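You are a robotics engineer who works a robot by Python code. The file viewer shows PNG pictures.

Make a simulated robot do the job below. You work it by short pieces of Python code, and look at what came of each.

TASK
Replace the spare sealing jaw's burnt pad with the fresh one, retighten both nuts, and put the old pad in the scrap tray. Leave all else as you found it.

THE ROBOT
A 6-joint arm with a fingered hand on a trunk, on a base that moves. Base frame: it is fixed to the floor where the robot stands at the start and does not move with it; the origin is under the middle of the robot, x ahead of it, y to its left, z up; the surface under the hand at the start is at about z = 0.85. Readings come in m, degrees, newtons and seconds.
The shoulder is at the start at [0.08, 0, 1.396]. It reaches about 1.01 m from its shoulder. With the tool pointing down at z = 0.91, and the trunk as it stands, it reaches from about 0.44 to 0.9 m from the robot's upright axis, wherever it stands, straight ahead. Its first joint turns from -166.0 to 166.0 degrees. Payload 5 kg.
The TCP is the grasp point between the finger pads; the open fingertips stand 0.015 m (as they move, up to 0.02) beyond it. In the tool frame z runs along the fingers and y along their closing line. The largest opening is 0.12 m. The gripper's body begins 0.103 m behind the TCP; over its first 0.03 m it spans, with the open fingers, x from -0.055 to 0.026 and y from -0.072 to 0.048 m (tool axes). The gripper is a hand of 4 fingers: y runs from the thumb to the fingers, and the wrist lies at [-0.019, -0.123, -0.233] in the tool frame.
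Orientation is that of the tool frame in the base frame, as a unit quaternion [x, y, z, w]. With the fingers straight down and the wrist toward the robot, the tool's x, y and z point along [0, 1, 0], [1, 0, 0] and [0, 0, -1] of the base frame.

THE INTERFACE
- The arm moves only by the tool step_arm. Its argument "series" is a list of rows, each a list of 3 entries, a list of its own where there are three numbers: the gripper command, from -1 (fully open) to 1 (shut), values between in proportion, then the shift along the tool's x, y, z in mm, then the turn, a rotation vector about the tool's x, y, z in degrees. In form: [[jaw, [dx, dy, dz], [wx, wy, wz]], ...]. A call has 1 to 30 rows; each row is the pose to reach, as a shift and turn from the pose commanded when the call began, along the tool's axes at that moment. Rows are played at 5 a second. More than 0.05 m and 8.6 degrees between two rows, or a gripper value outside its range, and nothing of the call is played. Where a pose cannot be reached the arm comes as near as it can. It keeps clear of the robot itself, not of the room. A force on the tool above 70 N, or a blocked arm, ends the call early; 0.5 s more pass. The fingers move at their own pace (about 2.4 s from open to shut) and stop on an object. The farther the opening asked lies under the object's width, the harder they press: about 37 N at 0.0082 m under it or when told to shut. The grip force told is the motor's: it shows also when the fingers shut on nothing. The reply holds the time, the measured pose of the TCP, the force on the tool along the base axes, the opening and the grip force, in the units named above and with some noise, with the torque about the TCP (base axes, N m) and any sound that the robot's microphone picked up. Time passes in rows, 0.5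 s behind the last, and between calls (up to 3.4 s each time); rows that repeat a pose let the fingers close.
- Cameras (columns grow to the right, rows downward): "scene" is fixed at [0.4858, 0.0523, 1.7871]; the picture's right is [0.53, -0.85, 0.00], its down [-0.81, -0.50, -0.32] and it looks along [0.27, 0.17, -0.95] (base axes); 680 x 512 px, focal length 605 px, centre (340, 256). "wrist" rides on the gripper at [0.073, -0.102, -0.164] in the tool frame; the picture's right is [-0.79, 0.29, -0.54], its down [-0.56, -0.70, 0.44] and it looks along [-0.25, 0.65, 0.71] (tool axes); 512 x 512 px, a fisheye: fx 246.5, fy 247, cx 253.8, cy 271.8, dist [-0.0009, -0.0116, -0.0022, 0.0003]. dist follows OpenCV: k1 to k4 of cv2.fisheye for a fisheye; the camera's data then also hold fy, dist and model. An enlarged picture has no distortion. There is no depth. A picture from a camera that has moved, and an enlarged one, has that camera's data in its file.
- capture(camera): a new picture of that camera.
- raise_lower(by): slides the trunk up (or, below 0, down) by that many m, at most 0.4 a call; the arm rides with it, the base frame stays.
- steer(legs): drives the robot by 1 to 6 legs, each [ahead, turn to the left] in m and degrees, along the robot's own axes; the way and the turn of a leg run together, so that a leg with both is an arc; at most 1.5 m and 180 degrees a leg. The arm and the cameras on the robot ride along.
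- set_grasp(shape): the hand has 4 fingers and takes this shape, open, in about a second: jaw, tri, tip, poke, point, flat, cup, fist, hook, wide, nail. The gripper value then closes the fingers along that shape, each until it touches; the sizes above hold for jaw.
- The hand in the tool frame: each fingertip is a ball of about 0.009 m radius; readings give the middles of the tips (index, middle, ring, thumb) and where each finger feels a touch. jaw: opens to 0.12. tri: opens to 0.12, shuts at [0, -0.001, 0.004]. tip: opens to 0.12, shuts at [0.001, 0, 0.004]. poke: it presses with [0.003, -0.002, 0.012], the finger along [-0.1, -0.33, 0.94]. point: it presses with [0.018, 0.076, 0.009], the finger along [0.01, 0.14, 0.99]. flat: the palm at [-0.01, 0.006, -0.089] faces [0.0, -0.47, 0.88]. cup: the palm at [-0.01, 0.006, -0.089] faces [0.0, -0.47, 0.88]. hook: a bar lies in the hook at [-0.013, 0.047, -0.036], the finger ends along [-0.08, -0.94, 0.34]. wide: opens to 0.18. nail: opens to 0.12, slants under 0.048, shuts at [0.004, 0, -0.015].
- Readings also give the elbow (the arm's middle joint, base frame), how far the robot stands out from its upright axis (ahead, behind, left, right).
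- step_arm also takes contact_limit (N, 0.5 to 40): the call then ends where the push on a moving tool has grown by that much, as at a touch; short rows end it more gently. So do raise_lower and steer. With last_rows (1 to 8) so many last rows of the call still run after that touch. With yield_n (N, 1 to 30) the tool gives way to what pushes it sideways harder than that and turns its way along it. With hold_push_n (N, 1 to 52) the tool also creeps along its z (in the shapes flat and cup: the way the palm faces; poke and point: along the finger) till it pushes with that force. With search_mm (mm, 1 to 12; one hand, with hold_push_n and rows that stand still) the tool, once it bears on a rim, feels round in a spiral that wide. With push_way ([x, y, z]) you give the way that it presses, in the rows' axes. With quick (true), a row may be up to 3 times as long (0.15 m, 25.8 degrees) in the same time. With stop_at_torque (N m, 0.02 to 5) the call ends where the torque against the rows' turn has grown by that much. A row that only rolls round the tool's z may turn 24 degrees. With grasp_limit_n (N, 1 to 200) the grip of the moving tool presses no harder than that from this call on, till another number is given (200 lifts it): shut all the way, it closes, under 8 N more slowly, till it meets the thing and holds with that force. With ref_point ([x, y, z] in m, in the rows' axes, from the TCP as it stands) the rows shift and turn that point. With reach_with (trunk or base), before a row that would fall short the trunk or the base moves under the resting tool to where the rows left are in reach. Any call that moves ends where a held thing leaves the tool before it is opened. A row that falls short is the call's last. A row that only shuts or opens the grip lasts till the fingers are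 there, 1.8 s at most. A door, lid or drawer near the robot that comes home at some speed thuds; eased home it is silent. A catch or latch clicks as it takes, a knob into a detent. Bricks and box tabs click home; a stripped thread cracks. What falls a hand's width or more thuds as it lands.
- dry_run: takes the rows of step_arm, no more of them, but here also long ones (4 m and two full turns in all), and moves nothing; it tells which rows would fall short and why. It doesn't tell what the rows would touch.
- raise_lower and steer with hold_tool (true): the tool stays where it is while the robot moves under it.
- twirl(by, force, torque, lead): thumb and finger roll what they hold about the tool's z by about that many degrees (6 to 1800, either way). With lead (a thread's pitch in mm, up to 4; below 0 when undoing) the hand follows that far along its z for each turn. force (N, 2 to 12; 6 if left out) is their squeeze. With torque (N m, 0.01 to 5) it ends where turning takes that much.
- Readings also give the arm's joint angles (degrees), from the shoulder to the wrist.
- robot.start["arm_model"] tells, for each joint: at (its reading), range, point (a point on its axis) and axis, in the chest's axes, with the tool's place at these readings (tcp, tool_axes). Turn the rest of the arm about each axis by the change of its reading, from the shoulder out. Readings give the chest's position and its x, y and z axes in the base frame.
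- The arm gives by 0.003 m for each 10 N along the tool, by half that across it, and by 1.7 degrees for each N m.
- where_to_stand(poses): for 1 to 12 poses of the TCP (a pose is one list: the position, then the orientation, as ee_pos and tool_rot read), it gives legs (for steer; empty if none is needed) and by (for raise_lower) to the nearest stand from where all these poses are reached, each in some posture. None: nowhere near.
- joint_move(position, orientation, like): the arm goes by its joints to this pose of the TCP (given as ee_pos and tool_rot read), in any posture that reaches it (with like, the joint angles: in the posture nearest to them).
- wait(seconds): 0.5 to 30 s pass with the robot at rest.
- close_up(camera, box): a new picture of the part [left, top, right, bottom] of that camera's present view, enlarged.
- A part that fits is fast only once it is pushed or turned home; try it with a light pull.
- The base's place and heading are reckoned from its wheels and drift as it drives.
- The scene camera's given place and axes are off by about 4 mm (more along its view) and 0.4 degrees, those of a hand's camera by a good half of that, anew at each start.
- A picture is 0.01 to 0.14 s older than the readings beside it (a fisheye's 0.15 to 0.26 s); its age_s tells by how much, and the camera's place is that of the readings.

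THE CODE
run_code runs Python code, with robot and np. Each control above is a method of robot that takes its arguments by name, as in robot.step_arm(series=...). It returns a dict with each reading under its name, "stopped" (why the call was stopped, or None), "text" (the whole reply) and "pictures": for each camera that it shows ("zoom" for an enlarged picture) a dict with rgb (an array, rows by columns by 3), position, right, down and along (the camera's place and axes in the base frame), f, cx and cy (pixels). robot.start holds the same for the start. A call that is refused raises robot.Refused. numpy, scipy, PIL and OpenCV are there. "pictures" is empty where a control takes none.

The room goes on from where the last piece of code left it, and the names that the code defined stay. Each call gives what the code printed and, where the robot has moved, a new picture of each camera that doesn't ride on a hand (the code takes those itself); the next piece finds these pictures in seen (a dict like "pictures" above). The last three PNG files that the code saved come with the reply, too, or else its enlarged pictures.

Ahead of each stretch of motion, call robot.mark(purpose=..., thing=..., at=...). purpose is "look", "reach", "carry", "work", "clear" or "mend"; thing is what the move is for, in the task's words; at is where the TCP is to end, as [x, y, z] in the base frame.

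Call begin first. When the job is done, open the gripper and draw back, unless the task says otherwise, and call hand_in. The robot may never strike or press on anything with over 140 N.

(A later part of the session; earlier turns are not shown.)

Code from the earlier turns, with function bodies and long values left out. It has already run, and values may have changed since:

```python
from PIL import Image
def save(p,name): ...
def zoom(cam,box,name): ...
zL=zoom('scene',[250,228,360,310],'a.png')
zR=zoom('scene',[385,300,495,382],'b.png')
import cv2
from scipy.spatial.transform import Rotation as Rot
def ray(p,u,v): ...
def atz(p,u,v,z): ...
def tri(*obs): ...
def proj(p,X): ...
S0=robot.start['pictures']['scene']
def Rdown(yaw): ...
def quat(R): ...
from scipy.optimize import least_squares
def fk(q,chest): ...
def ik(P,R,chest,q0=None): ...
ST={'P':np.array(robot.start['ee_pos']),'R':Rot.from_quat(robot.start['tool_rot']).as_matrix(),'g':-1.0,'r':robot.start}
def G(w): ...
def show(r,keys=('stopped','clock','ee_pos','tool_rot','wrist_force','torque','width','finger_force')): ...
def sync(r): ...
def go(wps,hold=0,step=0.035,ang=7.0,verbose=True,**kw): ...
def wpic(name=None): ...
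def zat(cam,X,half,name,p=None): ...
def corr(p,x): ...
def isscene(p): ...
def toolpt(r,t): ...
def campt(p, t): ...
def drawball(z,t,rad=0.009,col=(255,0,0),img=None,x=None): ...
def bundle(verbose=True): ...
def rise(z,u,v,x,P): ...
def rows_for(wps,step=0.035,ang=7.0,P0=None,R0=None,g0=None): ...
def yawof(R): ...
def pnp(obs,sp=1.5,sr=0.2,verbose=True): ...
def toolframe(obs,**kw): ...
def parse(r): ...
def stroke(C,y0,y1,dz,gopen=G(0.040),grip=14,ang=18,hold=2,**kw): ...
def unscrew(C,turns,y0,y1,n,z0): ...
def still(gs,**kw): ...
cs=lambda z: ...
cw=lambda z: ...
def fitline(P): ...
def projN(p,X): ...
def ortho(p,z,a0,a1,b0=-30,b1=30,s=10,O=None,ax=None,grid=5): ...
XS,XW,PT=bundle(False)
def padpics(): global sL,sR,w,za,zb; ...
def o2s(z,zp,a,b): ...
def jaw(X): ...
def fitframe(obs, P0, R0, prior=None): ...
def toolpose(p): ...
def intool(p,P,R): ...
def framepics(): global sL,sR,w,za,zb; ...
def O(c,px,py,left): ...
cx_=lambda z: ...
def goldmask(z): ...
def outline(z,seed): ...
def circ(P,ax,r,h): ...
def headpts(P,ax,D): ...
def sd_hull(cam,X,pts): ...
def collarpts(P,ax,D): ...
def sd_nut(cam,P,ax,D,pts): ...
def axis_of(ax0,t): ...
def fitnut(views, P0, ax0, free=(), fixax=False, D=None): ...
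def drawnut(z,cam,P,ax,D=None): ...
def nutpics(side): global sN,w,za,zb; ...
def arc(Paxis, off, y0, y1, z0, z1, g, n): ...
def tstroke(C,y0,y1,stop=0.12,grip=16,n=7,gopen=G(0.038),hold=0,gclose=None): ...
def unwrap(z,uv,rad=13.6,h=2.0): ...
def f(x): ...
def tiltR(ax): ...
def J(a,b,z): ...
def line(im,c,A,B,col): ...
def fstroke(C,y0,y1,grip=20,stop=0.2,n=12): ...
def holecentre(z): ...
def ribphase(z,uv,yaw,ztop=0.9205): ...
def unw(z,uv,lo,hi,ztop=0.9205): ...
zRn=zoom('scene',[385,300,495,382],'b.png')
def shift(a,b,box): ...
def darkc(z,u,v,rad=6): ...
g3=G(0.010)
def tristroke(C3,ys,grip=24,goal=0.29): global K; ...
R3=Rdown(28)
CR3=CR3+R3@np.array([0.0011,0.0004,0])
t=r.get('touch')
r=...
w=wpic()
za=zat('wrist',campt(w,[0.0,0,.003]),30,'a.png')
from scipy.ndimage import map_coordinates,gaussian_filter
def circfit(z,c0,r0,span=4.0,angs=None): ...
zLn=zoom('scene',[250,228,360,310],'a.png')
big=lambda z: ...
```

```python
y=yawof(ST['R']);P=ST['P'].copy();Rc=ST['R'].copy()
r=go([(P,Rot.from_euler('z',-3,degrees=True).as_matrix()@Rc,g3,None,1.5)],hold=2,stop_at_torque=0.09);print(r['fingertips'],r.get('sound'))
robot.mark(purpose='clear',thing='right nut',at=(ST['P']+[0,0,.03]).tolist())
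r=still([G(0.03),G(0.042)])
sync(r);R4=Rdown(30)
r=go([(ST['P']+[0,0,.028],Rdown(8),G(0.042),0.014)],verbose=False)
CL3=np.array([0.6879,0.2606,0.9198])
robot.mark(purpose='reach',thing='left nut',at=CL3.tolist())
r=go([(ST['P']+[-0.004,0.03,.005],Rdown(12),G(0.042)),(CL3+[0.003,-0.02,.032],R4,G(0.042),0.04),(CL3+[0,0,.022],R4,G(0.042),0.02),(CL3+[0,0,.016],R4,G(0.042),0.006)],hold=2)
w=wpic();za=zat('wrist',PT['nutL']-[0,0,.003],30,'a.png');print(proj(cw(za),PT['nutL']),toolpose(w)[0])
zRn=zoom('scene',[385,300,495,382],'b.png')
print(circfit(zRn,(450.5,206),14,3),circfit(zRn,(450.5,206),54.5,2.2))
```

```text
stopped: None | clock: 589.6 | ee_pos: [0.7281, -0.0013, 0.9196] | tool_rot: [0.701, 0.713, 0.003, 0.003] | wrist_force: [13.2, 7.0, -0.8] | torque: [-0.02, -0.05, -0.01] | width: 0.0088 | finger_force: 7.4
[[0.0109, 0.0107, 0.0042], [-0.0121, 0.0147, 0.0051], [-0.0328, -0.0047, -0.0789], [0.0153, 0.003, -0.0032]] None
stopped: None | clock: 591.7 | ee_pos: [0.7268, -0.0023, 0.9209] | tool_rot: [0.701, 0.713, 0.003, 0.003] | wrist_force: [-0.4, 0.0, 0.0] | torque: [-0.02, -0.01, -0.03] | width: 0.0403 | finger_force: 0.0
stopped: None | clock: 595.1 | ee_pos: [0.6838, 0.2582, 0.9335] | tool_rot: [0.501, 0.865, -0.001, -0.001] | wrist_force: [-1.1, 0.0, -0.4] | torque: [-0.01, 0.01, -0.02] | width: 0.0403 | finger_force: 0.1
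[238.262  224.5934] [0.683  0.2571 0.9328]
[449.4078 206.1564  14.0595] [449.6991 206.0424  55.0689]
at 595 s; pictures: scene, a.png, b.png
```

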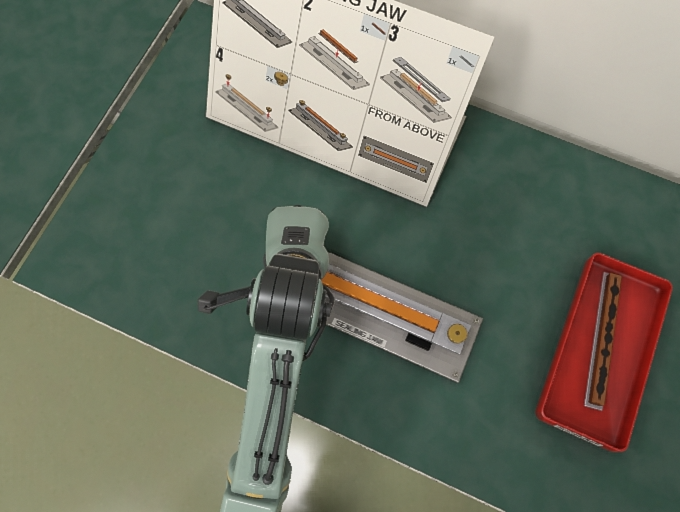

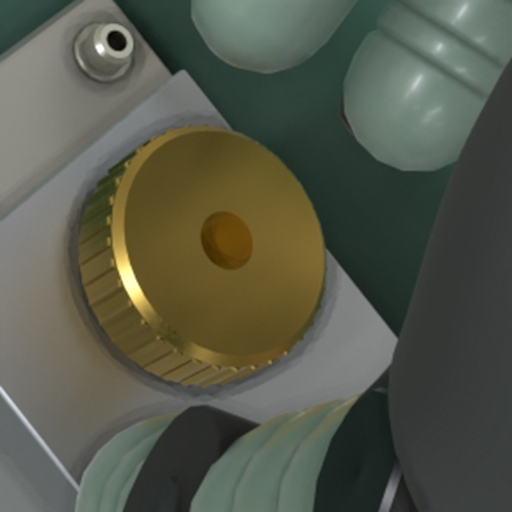

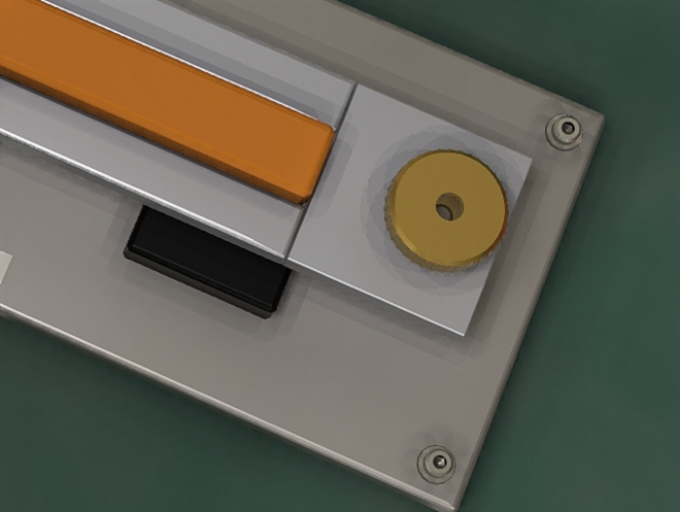

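```python
ob={'sFL':(za,117,41),'nutL':(za,227,240.5)}
Pt,Rt=toolframe(ob);nt=Rt.T@(PT['nutL']-Pt);print(Pt,nt*1000)
CL3=ST['P']+R4@(nt-np.array([0,-0.0006,-0.0008]));print(CL3-ST['P'])
r=go([(CL3+[0,0,.009],R4,G(0.040),0.004),(CL3,R4,G(0.038),0.005),(CL3,R4,g3)],hold=3,grasp_limit_n=15)
print(r['fingertips'],r.get('touch'),r.get('mean force'))
t=r.get('touch')
w=wpic();K=[zat('wrist',campt(w,[0.0,0,.003]),30,'a.png')]
if t and all(t[i] is not None for i in (0,1,3)) and np.hypot(*r['wrist_force'][:2])<6:
    robot.mark(purpose='work',thing='left nut',at=CL3.tolist())
    off=np.array([-0.0002,-0.0008]);A=CL3+R4@np.array([*off,0]);ys=[30,16,10,4,-2,-8]
    for i,(y0,y) in enumerate(zip(ys,ys[1:])):
        r=go(arc(A,off,y0,y,CL3[2],CL3[2],g3,5 if i==0 else 2),hold=2,stop_at_torque=0.36 if i==0 else 0.14,grasp_limit_n=24)
        print(r['fingertips'],r.get('mean force'),r.get('sound'))
        w=wpic();K.append(zat('wrist',campt(w,[0.0,0,.003]),30,'a.png'))
        if r['stopped'] or r['torque'][2]>0.35 or np.hypot(*r['wrist_force'][:2])>6 or abs(r['fingertips'][3][0])>0.0055: break
Image.fromarray(np.hstack([k['rgb'] for k in K[:1]+K[-2:]])).save('a.png')
```

```text
base shift mm [1.4511 0.6898 0.8467] rot [ 0.0102 -0.0826  0.0279] res [-0.   0.1  0.1 -0.2]
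[0.6847 0.2579 0.9338] [ 1.7636  4.1598 13.4649]
[ 0.0032  0.0039 -0.0143]
stopped: None | clock: 597.9 | ee_pos: [0.6862, 0.2602, 0.9192] | tool_rot: [0.501, 0.865, 0.0, 0.0] | wrist_force: [-0.9, -0.8, 0.1] | torque: [0.0, 0.01, 0.03] | width: 0.0174 | finger_force: 14.8
[[0.0105, 0.0173, 0.0052], [-0.0107, 0.017, 0.0056], [-0.0331, -0.0067, -0.0751], [0.0002, -0.0214, 0.0033]] [[0.0071, 0.0117, 0.0051], [-0.0065, 0.0121, 0.0054], None, [0.0002, -0.0145, 0.004]] [-1.04, -0.38, -0.16]
stopped: None | clock: 599.4 | ee_pos: [0.6883, 0.2627, 0.9182] | tool_rot: [0.603, 0.798, 0.0, -0.001] | wrist_force: [-3.2, 1.6, 0.2] | torque: [0.01, -0.05, 0.07] | width: 0.0151 | finger_force: 23.5
[[0.0121, 0.0153, 0.0046], [-0.0107, 0.017, 0.0056], [-0.0328, -0.0049, -0.0773], [-0.0028, -0.0206, 0.0024]] [-2.33, 1.27, 0.59] None
stopped: None | clock: 600.3 | ee_pos: [0.6885, 0.2624, 0.9182] | tool_rot: [0.64, 0.768, 0.0, -0.002] | wrist_force: [-2.7, 1.1, 0.1] | torque: [0.04, -0.04, 0.22] | width: 0.0151 | finger_force: 23.3
[[0.0121, 0.0143, 0.0056], [-0.0107, 0.017, 0.0056], [-0.0328, -0.0049, -0.0773], [-0.0028, -0.0206, 0.0024]] [-2.14, 1.31, -0.2] None
stopped: None | clock: 601.6 | ee_pos: [0.6883, 0.2622, 0.9182] | tool_rot: [0.679, 0.734, -0.001, -0.003] | wrist_force: [-1.3, 1.5, 0.6] | torque: [0.03, -0.02, 0.33] | width: 0.0162 | finger_force: 24.1
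[[0.0125, 0.0152, 0.0042], [-0.0122, 0.0174, 0.0039], [-0.0328, -0.0049, -0.0773], [-0.002, -0.0198, 0.0035]] [-2.35, 1.32, -0.09] None
stopped: None | clock: 602.5 | ee_pos: [0.6879, 0.2612, 0.9181] | tool_rot: [0.715, 0.699, -0.002, -0.001] | wrist_force: [-3.7, 1.4, 0.6] | torque: [0.07, 0.0, 0.38] | width: 0.0162 | finger_force: 24.4
[[0.011, 0.0148, 0.0055], [-0.0131, 0.0163, 0.0047], [-0.0328, -0.0049, -0.0773], [-0.002, -0.0198, 0.0035]] [-3.72, 1.29, -0.32] None
at 603 s; pictures: scene, a.png
```

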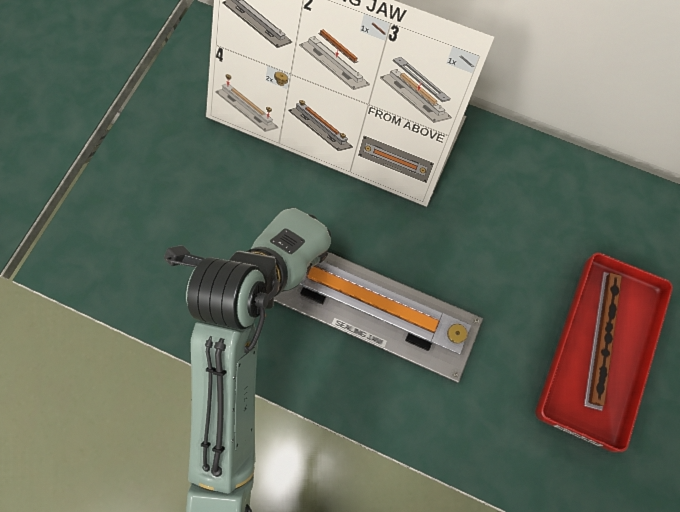

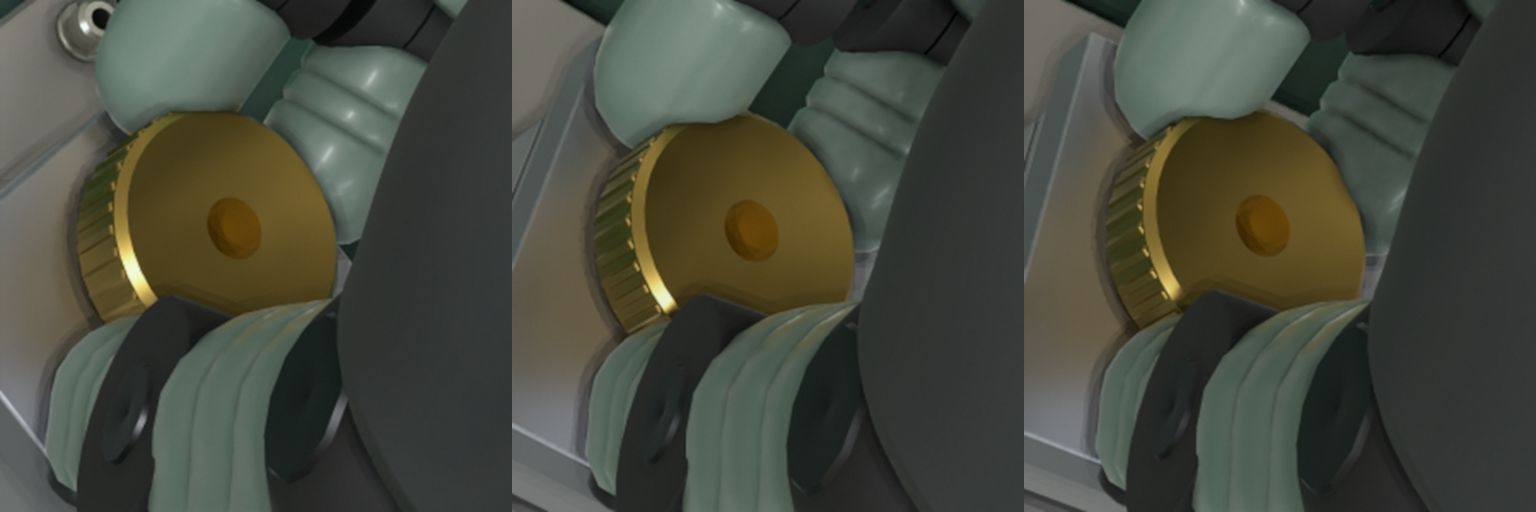

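```python
robot.mark(purpose='clear',thing='left nut',at=[0.62,0.36,1.04])
r=still([G(0.022),G(0.03),G(0.042)])
w=wpic();K.append(zat('wrist',campt(w,[0.0,0,.003]),30,'a.png'))
def hole(z):
    im=z['rgb'].astype(float);sc=im[...,0]/(im[...,1]+1);m=(gaussian_filter(sc,1)[170:290,180:300]>1.42)
    n,l,st,c=cv2.connectedComponentsWithStats(m.astype(np.uint8));i=1+np.argmax(st[1:,4]);return (st[i,0]+st[i,2]/2+180,st[i,1]+st[i,3]/2+170)
uv=[hole(k) for k in K];print(uv)
Image.fromarray(np.vstack([unw(k,u,95,185) for k,u in zip(K,uv)])).save('a.png')
```

```text
stopped: None | clock: 605.1 | ee_pos: [0.6881, 0.2611, 0.9179] | tool_rot: [0.715, 0.699, 0.0, -0.001] | wrist_force: [-0.3, 0.4, -0.1] | torque: [-0.03, -0.01, -0.01] | width: 0.0388 | finger_force: 0.1
[(np.float64(234.5), np.float64(229.0)), (np.float64(244.0), np.float64(235.5)), (np.float64(241.5), np.float64(234.5)), (np.float64(239.5), np.float64(231.5)), (np.float64(238.5), np.float64(226.0)), (np.float64(238.5), np.float64(229.5))]
at 605 s; pictures: scene, a.png
```

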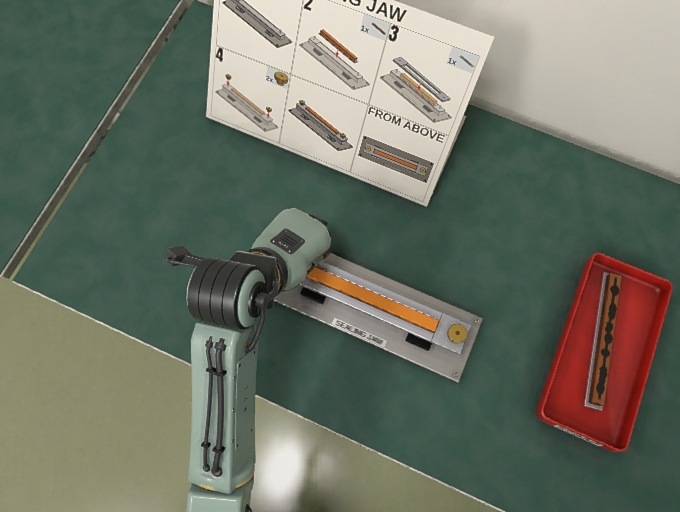

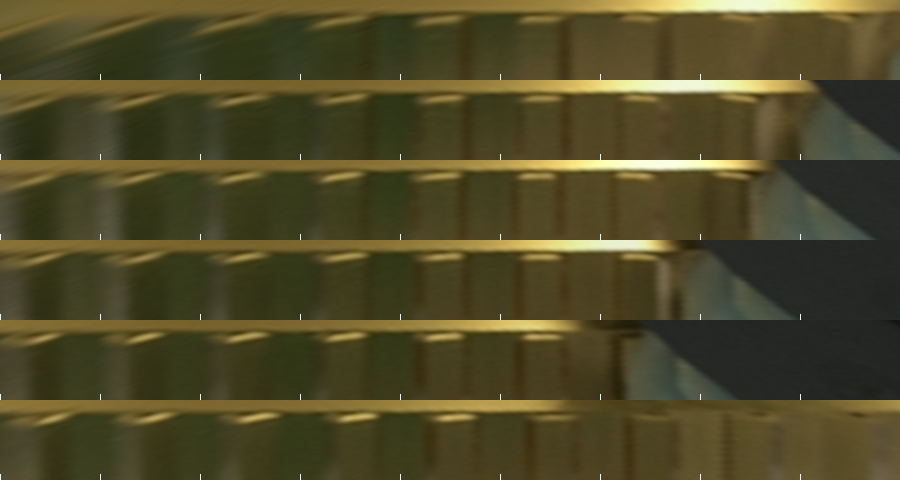

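```python
sync(r)
P=ST['P'].copy()
r=go([(P+[0,0,.035],Rdown(0),G(0.05),0.018),([0.61,0.40,1.04],Rdown(0),-1.0,0.035)],hold=2)
zJ=zoom('scene',[250,215,500,400],'a.png')
zT=zoom('scene',[480,240,680,470],'b.png')
sL=zoom('scene',[255,230,355,305],'c.png');sR=zoom('scene',[395,295,495,370],'c.png')
Image.fromarray(np.hstack([ortho(cs(sL),0.9013,160,95),ortho(cs(sR),0.9013,-95,-160)])).save('c.png')
Sn=robot.capture(camera='scene')['pictures']['scene']
print('tray',shift(S0['rgb'],Sn['rgb'],(535,400,575,440)),shift(S0['rgb'],Sn['rgb'],(640,262,673,300)),'card',shift(S0['rgb'],Sn['rgb'],(360,110,450,200)),'plate',shift(S0['rgb'],Sn['rgb'],(330,315,390,352)))
```

```text
stopped: None | clock: 607.6 | ee_pos: [0.6116, 0.4025, 1.042] | tool_rot: [0.714, 0.701, -0.004, -0.001] | wrist_force: [0.4, -0.2, 0.2] | torque: [-0.03, -0.05, -0.01] | width: 0.1137 | finger_force: 0.0
tray (array([0., 0.]), 0.985) (array([0., 0.]), 0.984) card (array([0., 0.]), 0.994) plate (array([0., 0.]), 0.988)
at 610 s; pictures: scene, a.png, b.png, c.png
```

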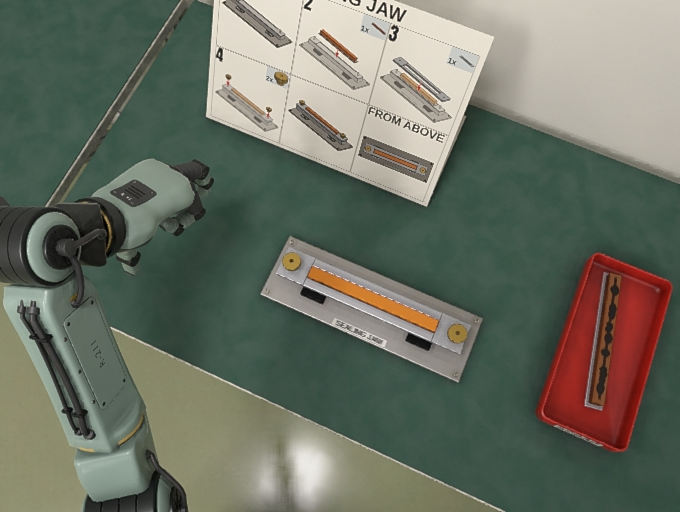

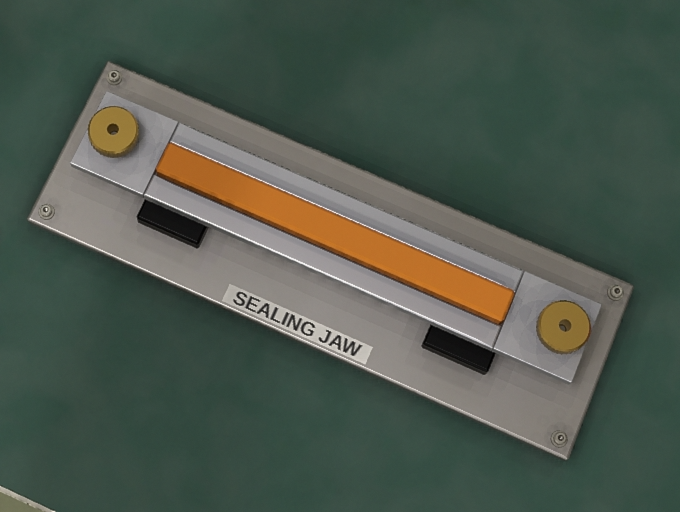

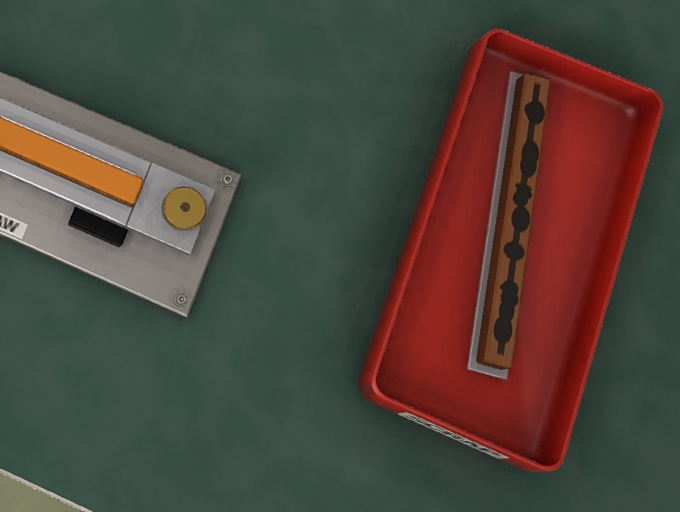

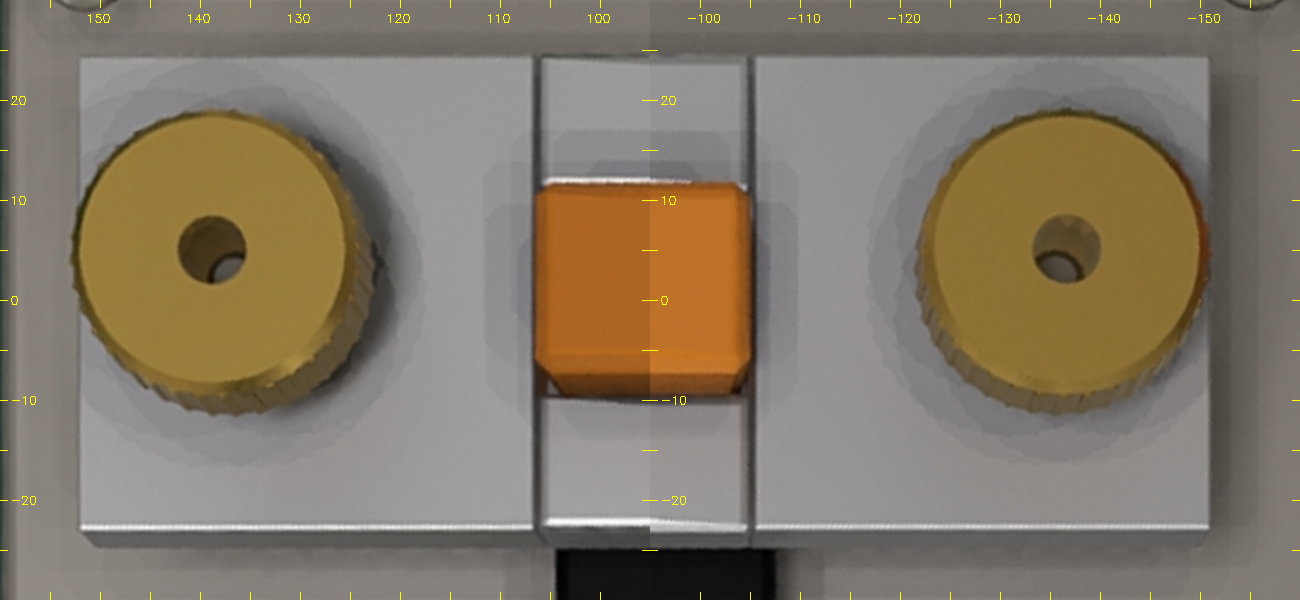

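Request:
hand_in()

```text
Handed in.
```

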